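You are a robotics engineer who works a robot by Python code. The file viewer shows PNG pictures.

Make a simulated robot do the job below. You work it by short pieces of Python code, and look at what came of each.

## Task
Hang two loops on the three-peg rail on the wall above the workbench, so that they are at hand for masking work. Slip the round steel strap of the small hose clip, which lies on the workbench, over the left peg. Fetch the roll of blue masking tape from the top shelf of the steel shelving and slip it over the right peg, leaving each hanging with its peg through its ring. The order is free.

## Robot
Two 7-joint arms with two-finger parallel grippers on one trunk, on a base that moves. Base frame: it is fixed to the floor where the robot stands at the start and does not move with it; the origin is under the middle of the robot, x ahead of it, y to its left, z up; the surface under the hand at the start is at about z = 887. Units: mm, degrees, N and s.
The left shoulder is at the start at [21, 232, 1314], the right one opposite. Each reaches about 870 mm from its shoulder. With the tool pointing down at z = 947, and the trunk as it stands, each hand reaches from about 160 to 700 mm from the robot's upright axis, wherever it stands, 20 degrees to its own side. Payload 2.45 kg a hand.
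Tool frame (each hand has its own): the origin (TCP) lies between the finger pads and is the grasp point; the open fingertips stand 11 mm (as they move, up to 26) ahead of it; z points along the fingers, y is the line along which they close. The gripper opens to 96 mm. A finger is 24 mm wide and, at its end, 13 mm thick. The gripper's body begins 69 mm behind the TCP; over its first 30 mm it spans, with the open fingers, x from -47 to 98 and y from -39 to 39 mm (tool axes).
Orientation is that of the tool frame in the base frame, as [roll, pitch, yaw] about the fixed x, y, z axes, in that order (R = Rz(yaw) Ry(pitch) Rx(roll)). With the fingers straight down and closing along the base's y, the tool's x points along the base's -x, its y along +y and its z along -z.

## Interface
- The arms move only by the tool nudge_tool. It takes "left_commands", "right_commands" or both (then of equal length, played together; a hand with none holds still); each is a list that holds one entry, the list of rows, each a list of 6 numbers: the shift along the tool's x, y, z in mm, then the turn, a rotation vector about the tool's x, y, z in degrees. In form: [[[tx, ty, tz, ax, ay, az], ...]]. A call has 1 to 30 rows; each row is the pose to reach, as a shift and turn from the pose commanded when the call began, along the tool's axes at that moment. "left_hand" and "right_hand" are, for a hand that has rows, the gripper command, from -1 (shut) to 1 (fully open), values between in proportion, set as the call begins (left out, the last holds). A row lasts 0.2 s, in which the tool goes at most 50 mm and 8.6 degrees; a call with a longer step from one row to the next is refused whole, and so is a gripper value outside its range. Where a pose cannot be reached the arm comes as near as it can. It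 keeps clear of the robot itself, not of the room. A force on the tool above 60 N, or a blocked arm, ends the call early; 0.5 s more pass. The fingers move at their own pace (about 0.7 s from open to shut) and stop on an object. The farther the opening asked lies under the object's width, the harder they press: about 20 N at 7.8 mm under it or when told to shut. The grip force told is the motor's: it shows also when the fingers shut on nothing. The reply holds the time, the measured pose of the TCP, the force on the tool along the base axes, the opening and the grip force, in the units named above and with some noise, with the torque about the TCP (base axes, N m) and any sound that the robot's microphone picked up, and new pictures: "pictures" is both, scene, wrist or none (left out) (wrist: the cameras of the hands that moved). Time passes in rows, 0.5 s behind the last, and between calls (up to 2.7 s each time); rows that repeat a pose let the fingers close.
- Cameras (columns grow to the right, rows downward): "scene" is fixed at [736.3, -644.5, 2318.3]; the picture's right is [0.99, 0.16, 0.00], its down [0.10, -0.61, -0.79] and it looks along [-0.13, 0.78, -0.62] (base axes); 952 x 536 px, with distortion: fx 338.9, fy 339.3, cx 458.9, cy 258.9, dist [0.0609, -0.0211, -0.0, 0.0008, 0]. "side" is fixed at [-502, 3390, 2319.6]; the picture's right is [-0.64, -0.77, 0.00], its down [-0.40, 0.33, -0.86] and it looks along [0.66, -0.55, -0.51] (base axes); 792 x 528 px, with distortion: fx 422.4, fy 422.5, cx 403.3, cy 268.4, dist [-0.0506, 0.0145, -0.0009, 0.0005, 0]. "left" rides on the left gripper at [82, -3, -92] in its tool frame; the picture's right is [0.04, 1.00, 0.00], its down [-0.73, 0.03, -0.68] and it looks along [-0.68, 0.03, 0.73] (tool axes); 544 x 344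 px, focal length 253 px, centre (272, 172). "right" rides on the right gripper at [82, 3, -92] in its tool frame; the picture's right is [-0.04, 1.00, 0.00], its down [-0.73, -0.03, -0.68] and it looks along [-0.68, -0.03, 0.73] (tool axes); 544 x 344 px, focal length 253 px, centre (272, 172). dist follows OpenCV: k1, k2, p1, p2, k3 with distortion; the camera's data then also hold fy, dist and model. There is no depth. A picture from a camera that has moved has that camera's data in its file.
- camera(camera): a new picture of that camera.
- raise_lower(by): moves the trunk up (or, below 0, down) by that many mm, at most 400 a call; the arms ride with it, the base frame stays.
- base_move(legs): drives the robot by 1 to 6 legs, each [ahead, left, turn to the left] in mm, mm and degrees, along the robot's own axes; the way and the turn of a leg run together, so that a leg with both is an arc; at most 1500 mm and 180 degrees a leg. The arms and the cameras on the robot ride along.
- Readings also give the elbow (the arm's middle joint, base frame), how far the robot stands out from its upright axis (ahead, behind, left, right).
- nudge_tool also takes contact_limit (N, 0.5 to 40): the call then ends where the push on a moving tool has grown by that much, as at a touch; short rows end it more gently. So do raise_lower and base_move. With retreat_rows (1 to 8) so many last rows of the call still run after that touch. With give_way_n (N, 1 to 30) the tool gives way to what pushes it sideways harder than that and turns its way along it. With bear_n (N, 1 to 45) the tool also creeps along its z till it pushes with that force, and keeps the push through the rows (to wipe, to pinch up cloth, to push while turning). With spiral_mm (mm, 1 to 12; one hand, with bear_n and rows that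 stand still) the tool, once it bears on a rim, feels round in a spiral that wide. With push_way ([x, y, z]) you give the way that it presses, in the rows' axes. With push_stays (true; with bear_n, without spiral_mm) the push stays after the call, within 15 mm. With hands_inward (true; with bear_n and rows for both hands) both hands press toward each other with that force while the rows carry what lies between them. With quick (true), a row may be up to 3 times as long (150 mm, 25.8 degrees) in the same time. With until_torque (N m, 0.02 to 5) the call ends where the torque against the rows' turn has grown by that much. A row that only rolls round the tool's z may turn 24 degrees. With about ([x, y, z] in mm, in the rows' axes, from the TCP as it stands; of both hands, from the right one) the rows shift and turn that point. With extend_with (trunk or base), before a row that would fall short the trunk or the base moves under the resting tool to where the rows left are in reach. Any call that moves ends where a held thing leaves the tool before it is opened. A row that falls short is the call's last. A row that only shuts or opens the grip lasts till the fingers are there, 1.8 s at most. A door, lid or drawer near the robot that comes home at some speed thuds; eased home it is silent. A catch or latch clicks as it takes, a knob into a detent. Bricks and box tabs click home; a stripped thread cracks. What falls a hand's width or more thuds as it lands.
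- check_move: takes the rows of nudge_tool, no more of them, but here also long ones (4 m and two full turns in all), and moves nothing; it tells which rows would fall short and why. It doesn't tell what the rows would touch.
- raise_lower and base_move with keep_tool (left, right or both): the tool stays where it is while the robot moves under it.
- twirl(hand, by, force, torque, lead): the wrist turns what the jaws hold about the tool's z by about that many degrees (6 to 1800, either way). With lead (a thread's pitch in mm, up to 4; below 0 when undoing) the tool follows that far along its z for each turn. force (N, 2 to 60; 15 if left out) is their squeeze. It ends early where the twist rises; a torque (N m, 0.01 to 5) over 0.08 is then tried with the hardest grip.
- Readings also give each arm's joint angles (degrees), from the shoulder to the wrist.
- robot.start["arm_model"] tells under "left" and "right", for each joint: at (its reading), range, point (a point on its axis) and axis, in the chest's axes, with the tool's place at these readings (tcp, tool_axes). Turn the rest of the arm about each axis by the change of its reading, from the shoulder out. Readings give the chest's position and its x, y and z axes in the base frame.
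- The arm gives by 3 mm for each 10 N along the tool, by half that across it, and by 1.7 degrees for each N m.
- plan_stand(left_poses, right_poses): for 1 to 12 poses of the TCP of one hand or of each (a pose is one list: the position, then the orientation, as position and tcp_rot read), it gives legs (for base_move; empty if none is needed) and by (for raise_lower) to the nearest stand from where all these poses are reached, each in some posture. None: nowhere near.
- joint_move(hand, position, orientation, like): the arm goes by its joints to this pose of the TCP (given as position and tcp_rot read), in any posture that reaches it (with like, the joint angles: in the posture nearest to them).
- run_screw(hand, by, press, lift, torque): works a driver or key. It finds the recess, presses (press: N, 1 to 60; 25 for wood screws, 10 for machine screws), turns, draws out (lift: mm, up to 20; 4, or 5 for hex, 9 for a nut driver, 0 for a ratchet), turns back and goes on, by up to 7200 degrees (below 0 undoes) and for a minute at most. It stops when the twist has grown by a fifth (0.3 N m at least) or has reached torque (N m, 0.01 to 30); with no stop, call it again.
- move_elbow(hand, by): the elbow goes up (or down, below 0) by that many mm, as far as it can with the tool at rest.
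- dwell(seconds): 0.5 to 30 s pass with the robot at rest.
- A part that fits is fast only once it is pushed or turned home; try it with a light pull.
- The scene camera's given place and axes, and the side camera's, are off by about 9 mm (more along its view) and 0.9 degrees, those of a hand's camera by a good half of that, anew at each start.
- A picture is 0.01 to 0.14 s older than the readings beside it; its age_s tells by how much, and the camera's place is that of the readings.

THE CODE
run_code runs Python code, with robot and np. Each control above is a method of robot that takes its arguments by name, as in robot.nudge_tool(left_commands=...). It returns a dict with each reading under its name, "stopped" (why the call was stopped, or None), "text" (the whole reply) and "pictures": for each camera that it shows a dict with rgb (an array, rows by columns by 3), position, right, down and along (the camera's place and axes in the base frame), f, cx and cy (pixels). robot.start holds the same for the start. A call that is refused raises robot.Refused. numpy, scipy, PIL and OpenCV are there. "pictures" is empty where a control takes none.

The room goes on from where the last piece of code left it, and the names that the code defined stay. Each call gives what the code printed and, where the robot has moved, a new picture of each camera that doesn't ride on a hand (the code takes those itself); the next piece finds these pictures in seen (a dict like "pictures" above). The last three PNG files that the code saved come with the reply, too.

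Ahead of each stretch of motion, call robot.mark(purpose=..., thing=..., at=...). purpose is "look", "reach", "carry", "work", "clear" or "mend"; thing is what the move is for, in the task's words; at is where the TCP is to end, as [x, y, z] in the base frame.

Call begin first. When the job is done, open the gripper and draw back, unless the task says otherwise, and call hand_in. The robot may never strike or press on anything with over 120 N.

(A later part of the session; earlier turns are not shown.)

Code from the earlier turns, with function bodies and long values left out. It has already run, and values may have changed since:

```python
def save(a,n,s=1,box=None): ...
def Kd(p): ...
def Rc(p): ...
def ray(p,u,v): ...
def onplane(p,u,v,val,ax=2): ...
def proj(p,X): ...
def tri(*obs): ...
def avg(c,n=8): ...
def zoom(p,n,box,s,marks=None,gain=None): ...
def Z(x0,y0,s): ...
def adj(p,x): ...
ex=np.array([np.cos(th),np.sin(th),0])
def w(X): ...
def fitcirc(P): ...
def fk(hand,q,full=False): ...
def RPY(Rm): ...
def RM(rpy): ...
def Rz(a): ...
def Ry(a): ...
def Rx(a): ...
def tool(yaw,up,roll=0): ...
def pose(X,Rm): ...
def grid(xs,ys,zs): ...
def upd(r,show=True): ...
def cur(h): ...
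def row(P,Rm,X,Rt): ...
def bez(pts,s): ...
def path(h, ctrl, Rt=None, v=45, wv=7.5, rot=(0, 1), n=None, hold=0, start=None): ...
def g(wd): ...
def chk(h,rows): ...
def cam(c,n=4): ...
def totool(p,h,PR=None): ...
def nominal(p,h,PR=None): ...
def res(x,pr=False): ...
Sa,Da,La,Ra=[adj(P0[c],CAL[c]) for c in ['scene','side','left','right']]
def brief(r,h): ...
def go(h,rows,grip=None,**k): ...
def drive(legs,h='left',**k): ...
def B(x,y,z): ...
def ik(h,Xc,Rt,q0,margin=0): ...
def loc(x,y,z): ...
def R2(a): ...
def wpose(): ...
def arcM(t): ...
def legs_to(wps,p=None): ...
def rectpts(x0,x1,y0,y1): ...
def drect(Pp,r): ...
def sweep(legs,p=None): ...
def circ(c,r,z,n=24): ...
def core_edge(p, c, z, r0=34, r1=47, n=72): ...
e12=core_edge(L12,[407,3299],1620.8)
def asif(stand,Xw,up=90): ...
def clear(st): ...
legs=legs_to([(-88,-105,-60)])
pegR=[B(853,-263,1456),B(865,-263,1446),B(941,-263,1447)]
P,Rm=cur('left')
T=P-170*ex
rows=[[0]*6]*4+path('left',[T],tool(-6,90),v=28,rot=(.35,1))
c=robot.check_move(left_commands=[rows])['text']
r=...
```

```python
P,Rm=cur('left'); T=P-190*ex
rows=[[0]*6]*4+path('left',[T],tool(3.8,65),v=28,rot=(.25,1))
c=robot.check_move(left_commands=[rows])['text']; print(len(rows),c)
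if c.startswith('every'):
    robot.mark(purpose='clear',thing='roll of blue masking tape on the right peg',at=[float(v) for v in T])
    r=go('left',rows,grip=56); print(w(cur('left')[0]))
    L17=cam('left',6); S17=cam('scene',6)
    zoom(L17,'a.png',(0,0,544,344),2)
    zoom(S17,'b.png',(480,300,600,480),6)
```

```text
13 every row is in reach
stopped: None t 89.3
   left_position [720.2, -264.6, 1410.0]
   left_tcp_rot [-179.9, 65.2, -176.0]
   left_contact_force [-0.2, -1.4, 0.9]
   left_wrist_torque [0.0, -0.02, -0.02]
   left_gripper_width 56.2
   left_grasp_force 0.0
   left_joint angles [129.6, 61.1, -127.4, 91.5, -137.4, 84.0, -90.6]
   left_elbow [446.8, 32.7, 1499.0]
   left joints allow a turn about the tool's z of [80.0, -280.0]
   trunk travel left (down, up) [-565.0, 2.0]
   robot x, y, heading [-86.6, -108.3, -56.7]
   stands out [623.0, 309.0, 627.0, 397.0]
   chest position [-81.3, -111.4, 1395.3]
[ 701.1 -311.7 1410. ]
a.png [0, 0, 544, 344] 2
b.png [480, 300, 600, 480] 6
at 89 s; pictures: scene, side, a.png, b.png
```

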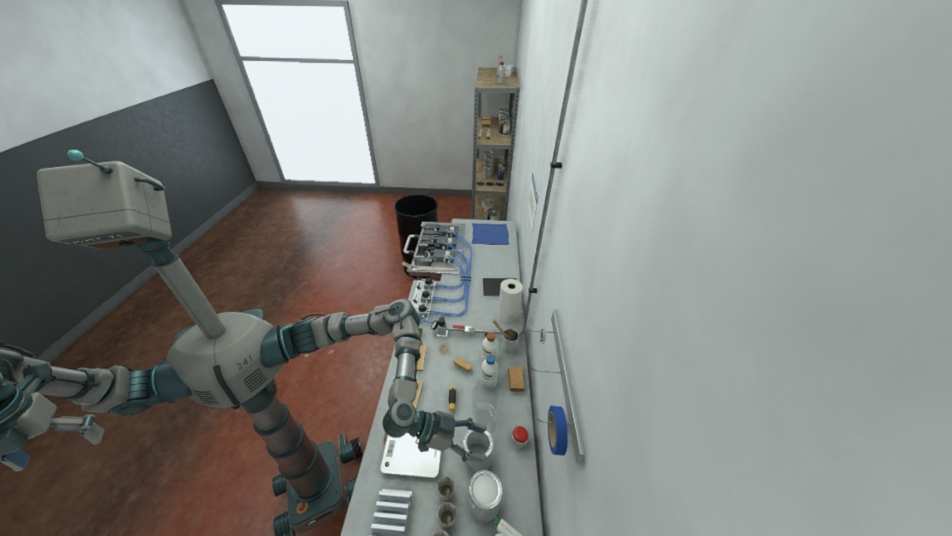

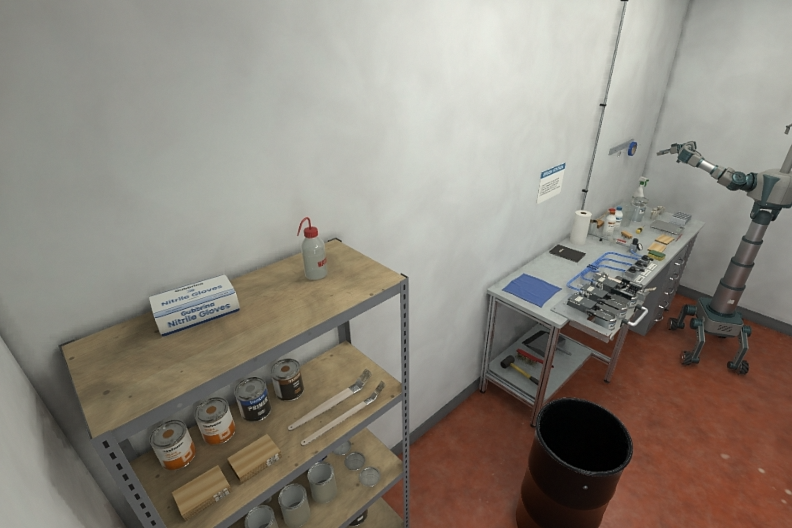

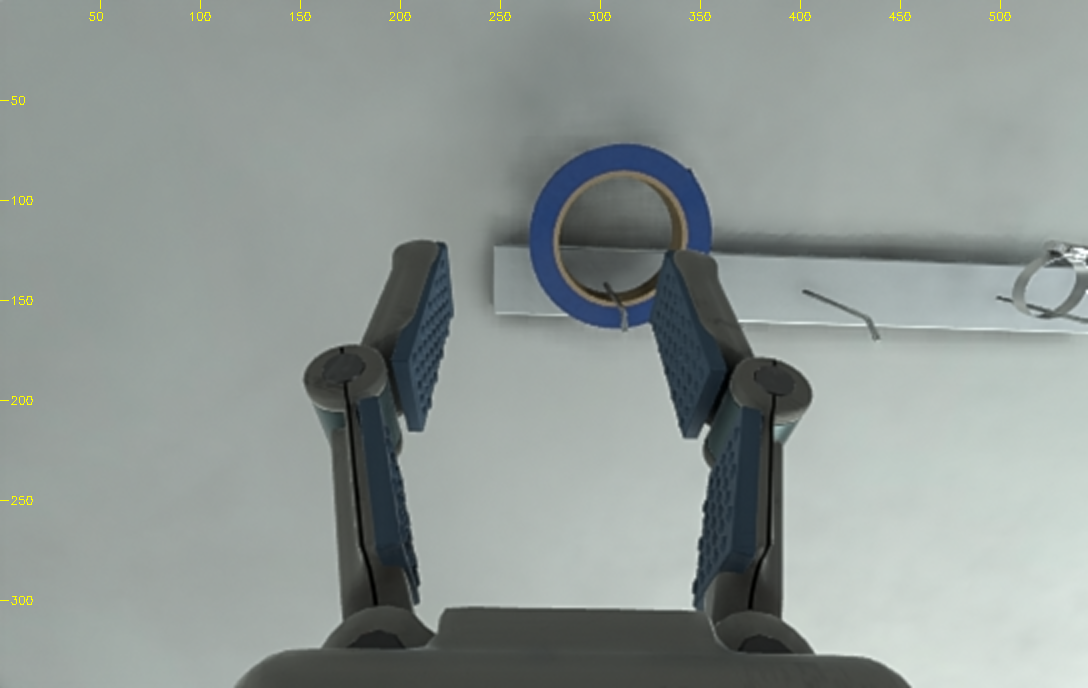

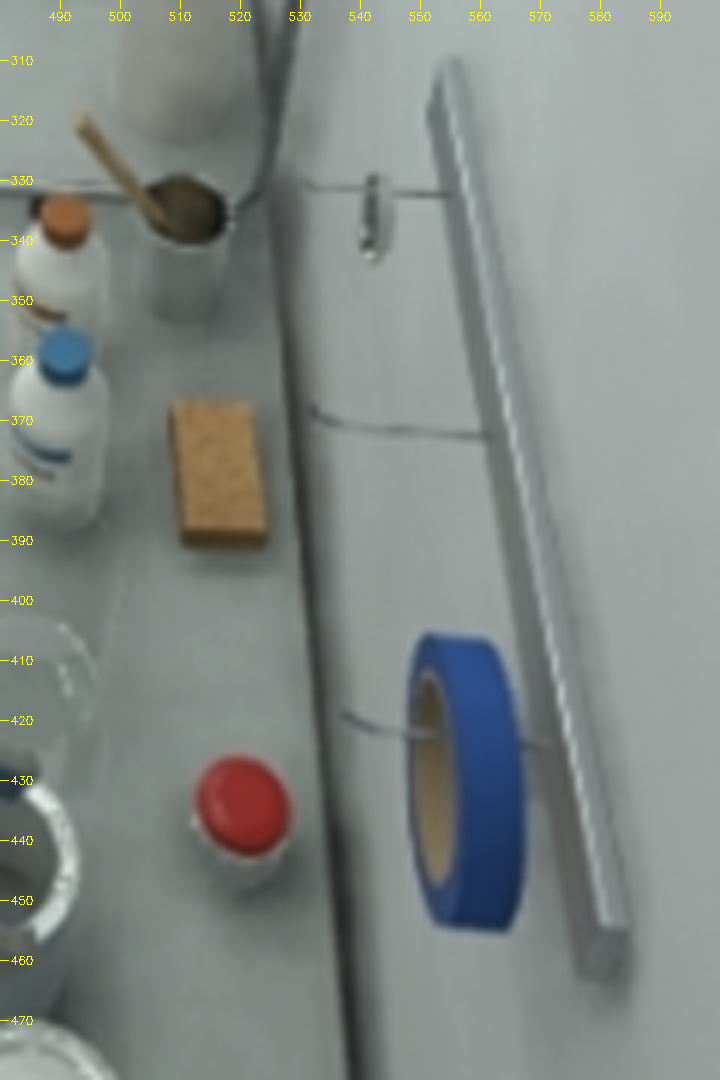

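```python
L18=cam('left',8); S18=cam('scene',8); D18=cam('side',8)
def bluec(p):
    a=p['rgb'][60:122,255:365]; m=(a[...,2]-a[...,0])>30; v,u=np.nonzero(m); return round(u.mean(),2),round(v.mean(),2)
print(bluec(L17),bluec(L18))
for n,a,b in [('a.png',Sa,S18),('b.png',Da,D18)]:
    save(np.dstack([np.clip(np.abs(a['rgb']-b['rgb']).max(2)*4,0,255)]*3),n,1.5)
zoom(L18,'c.png',(240,60,544,190),4)
```

```text
(np.float64(55.62), np.float64(33.2)) (np.float64(55.62), np.float64(33.19))
c.png [240, 60, 544, 190] 4
at 89 s; pictures: a.png, b.png, c.png
```

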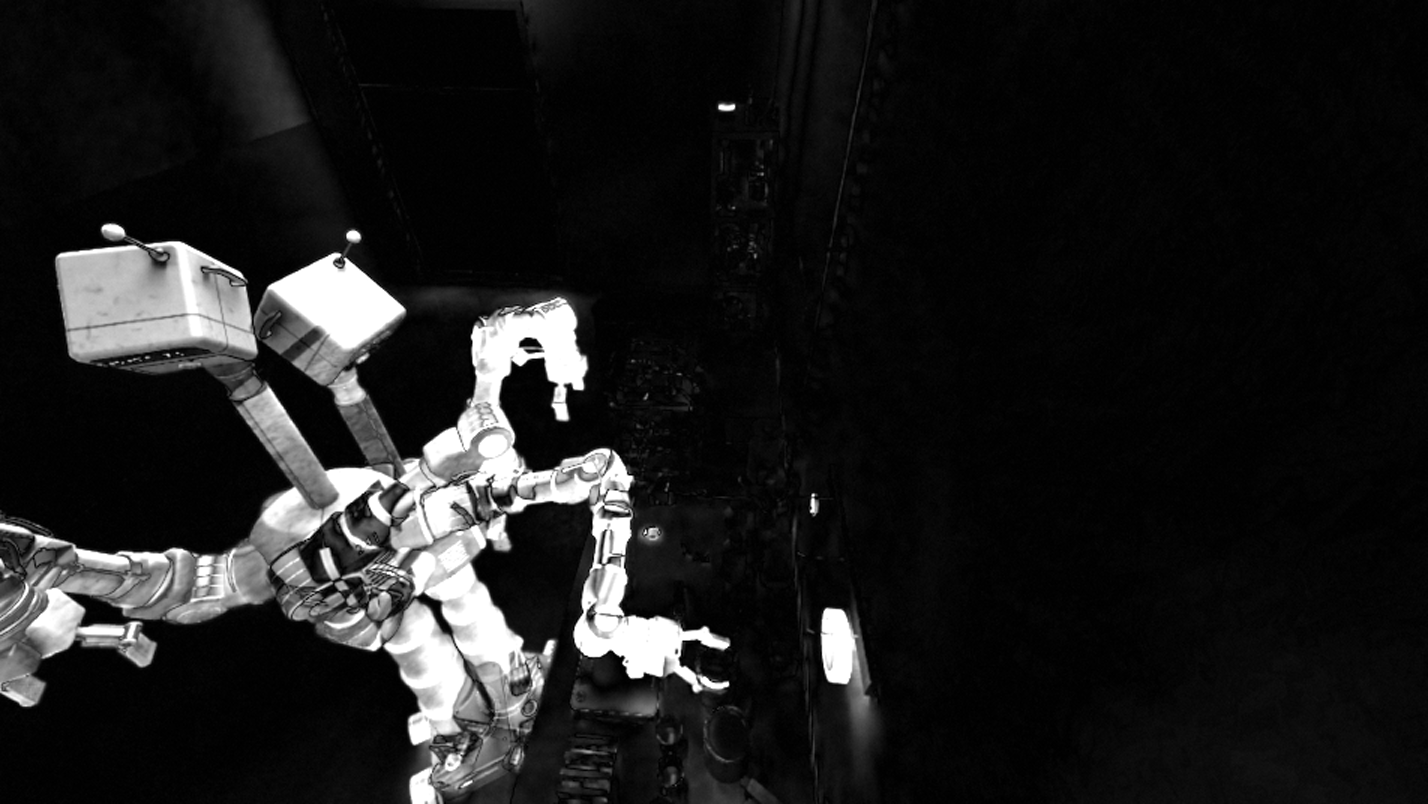

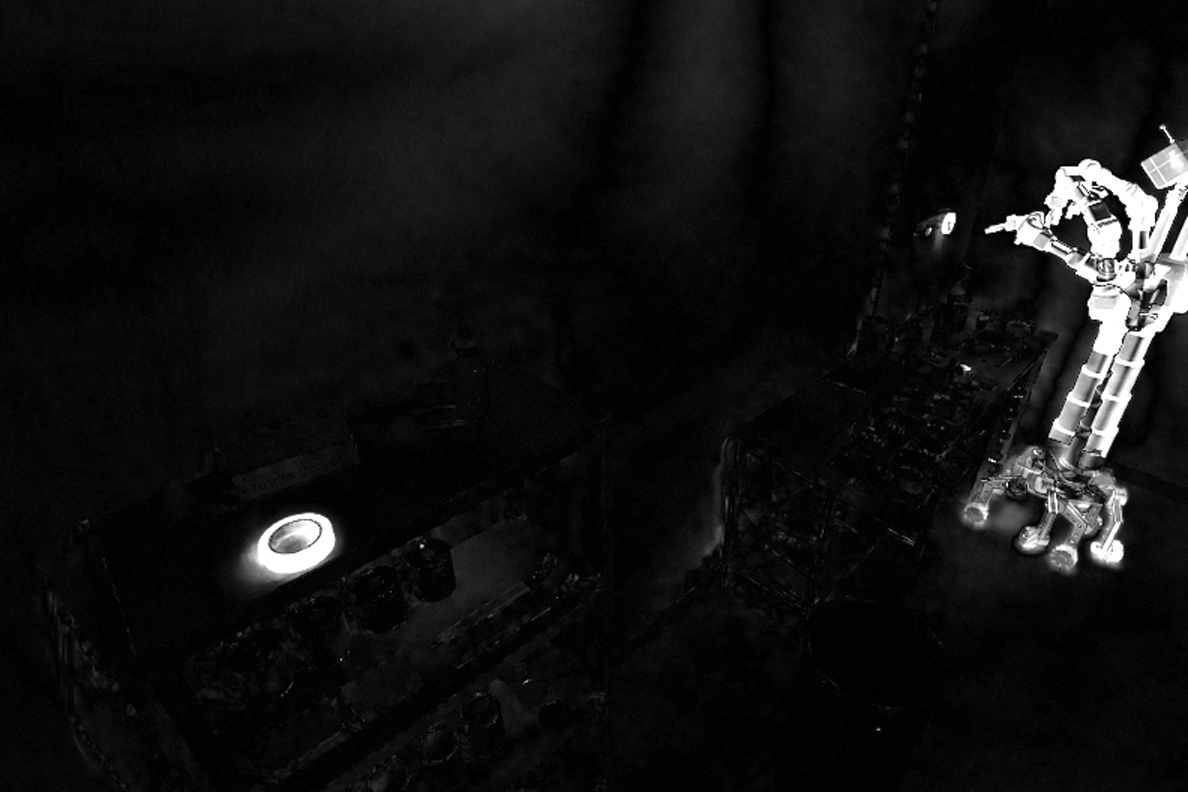

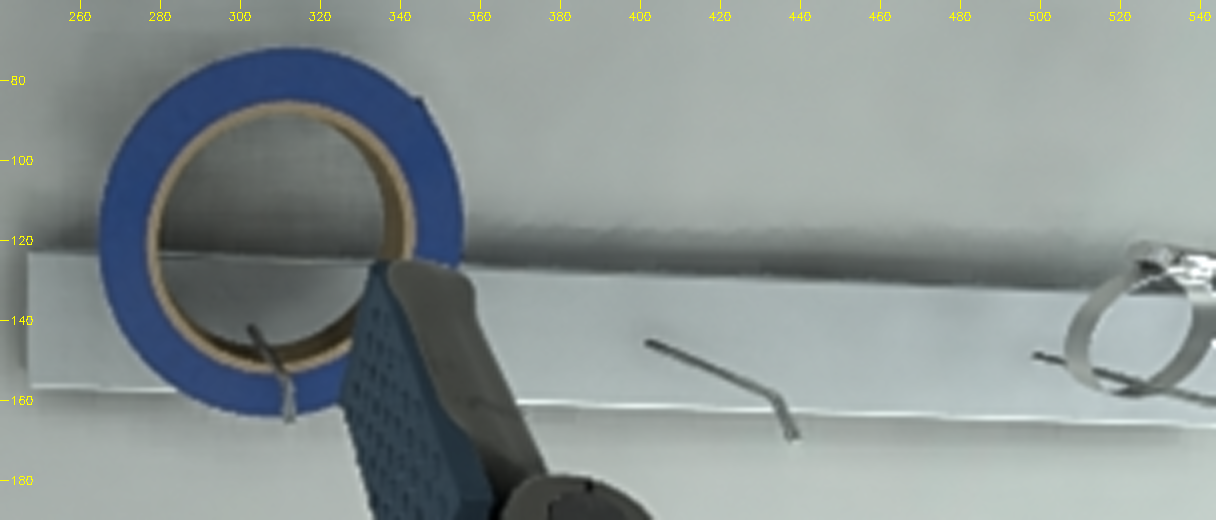

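Request:
hand_in()

```text
Handed in.
```

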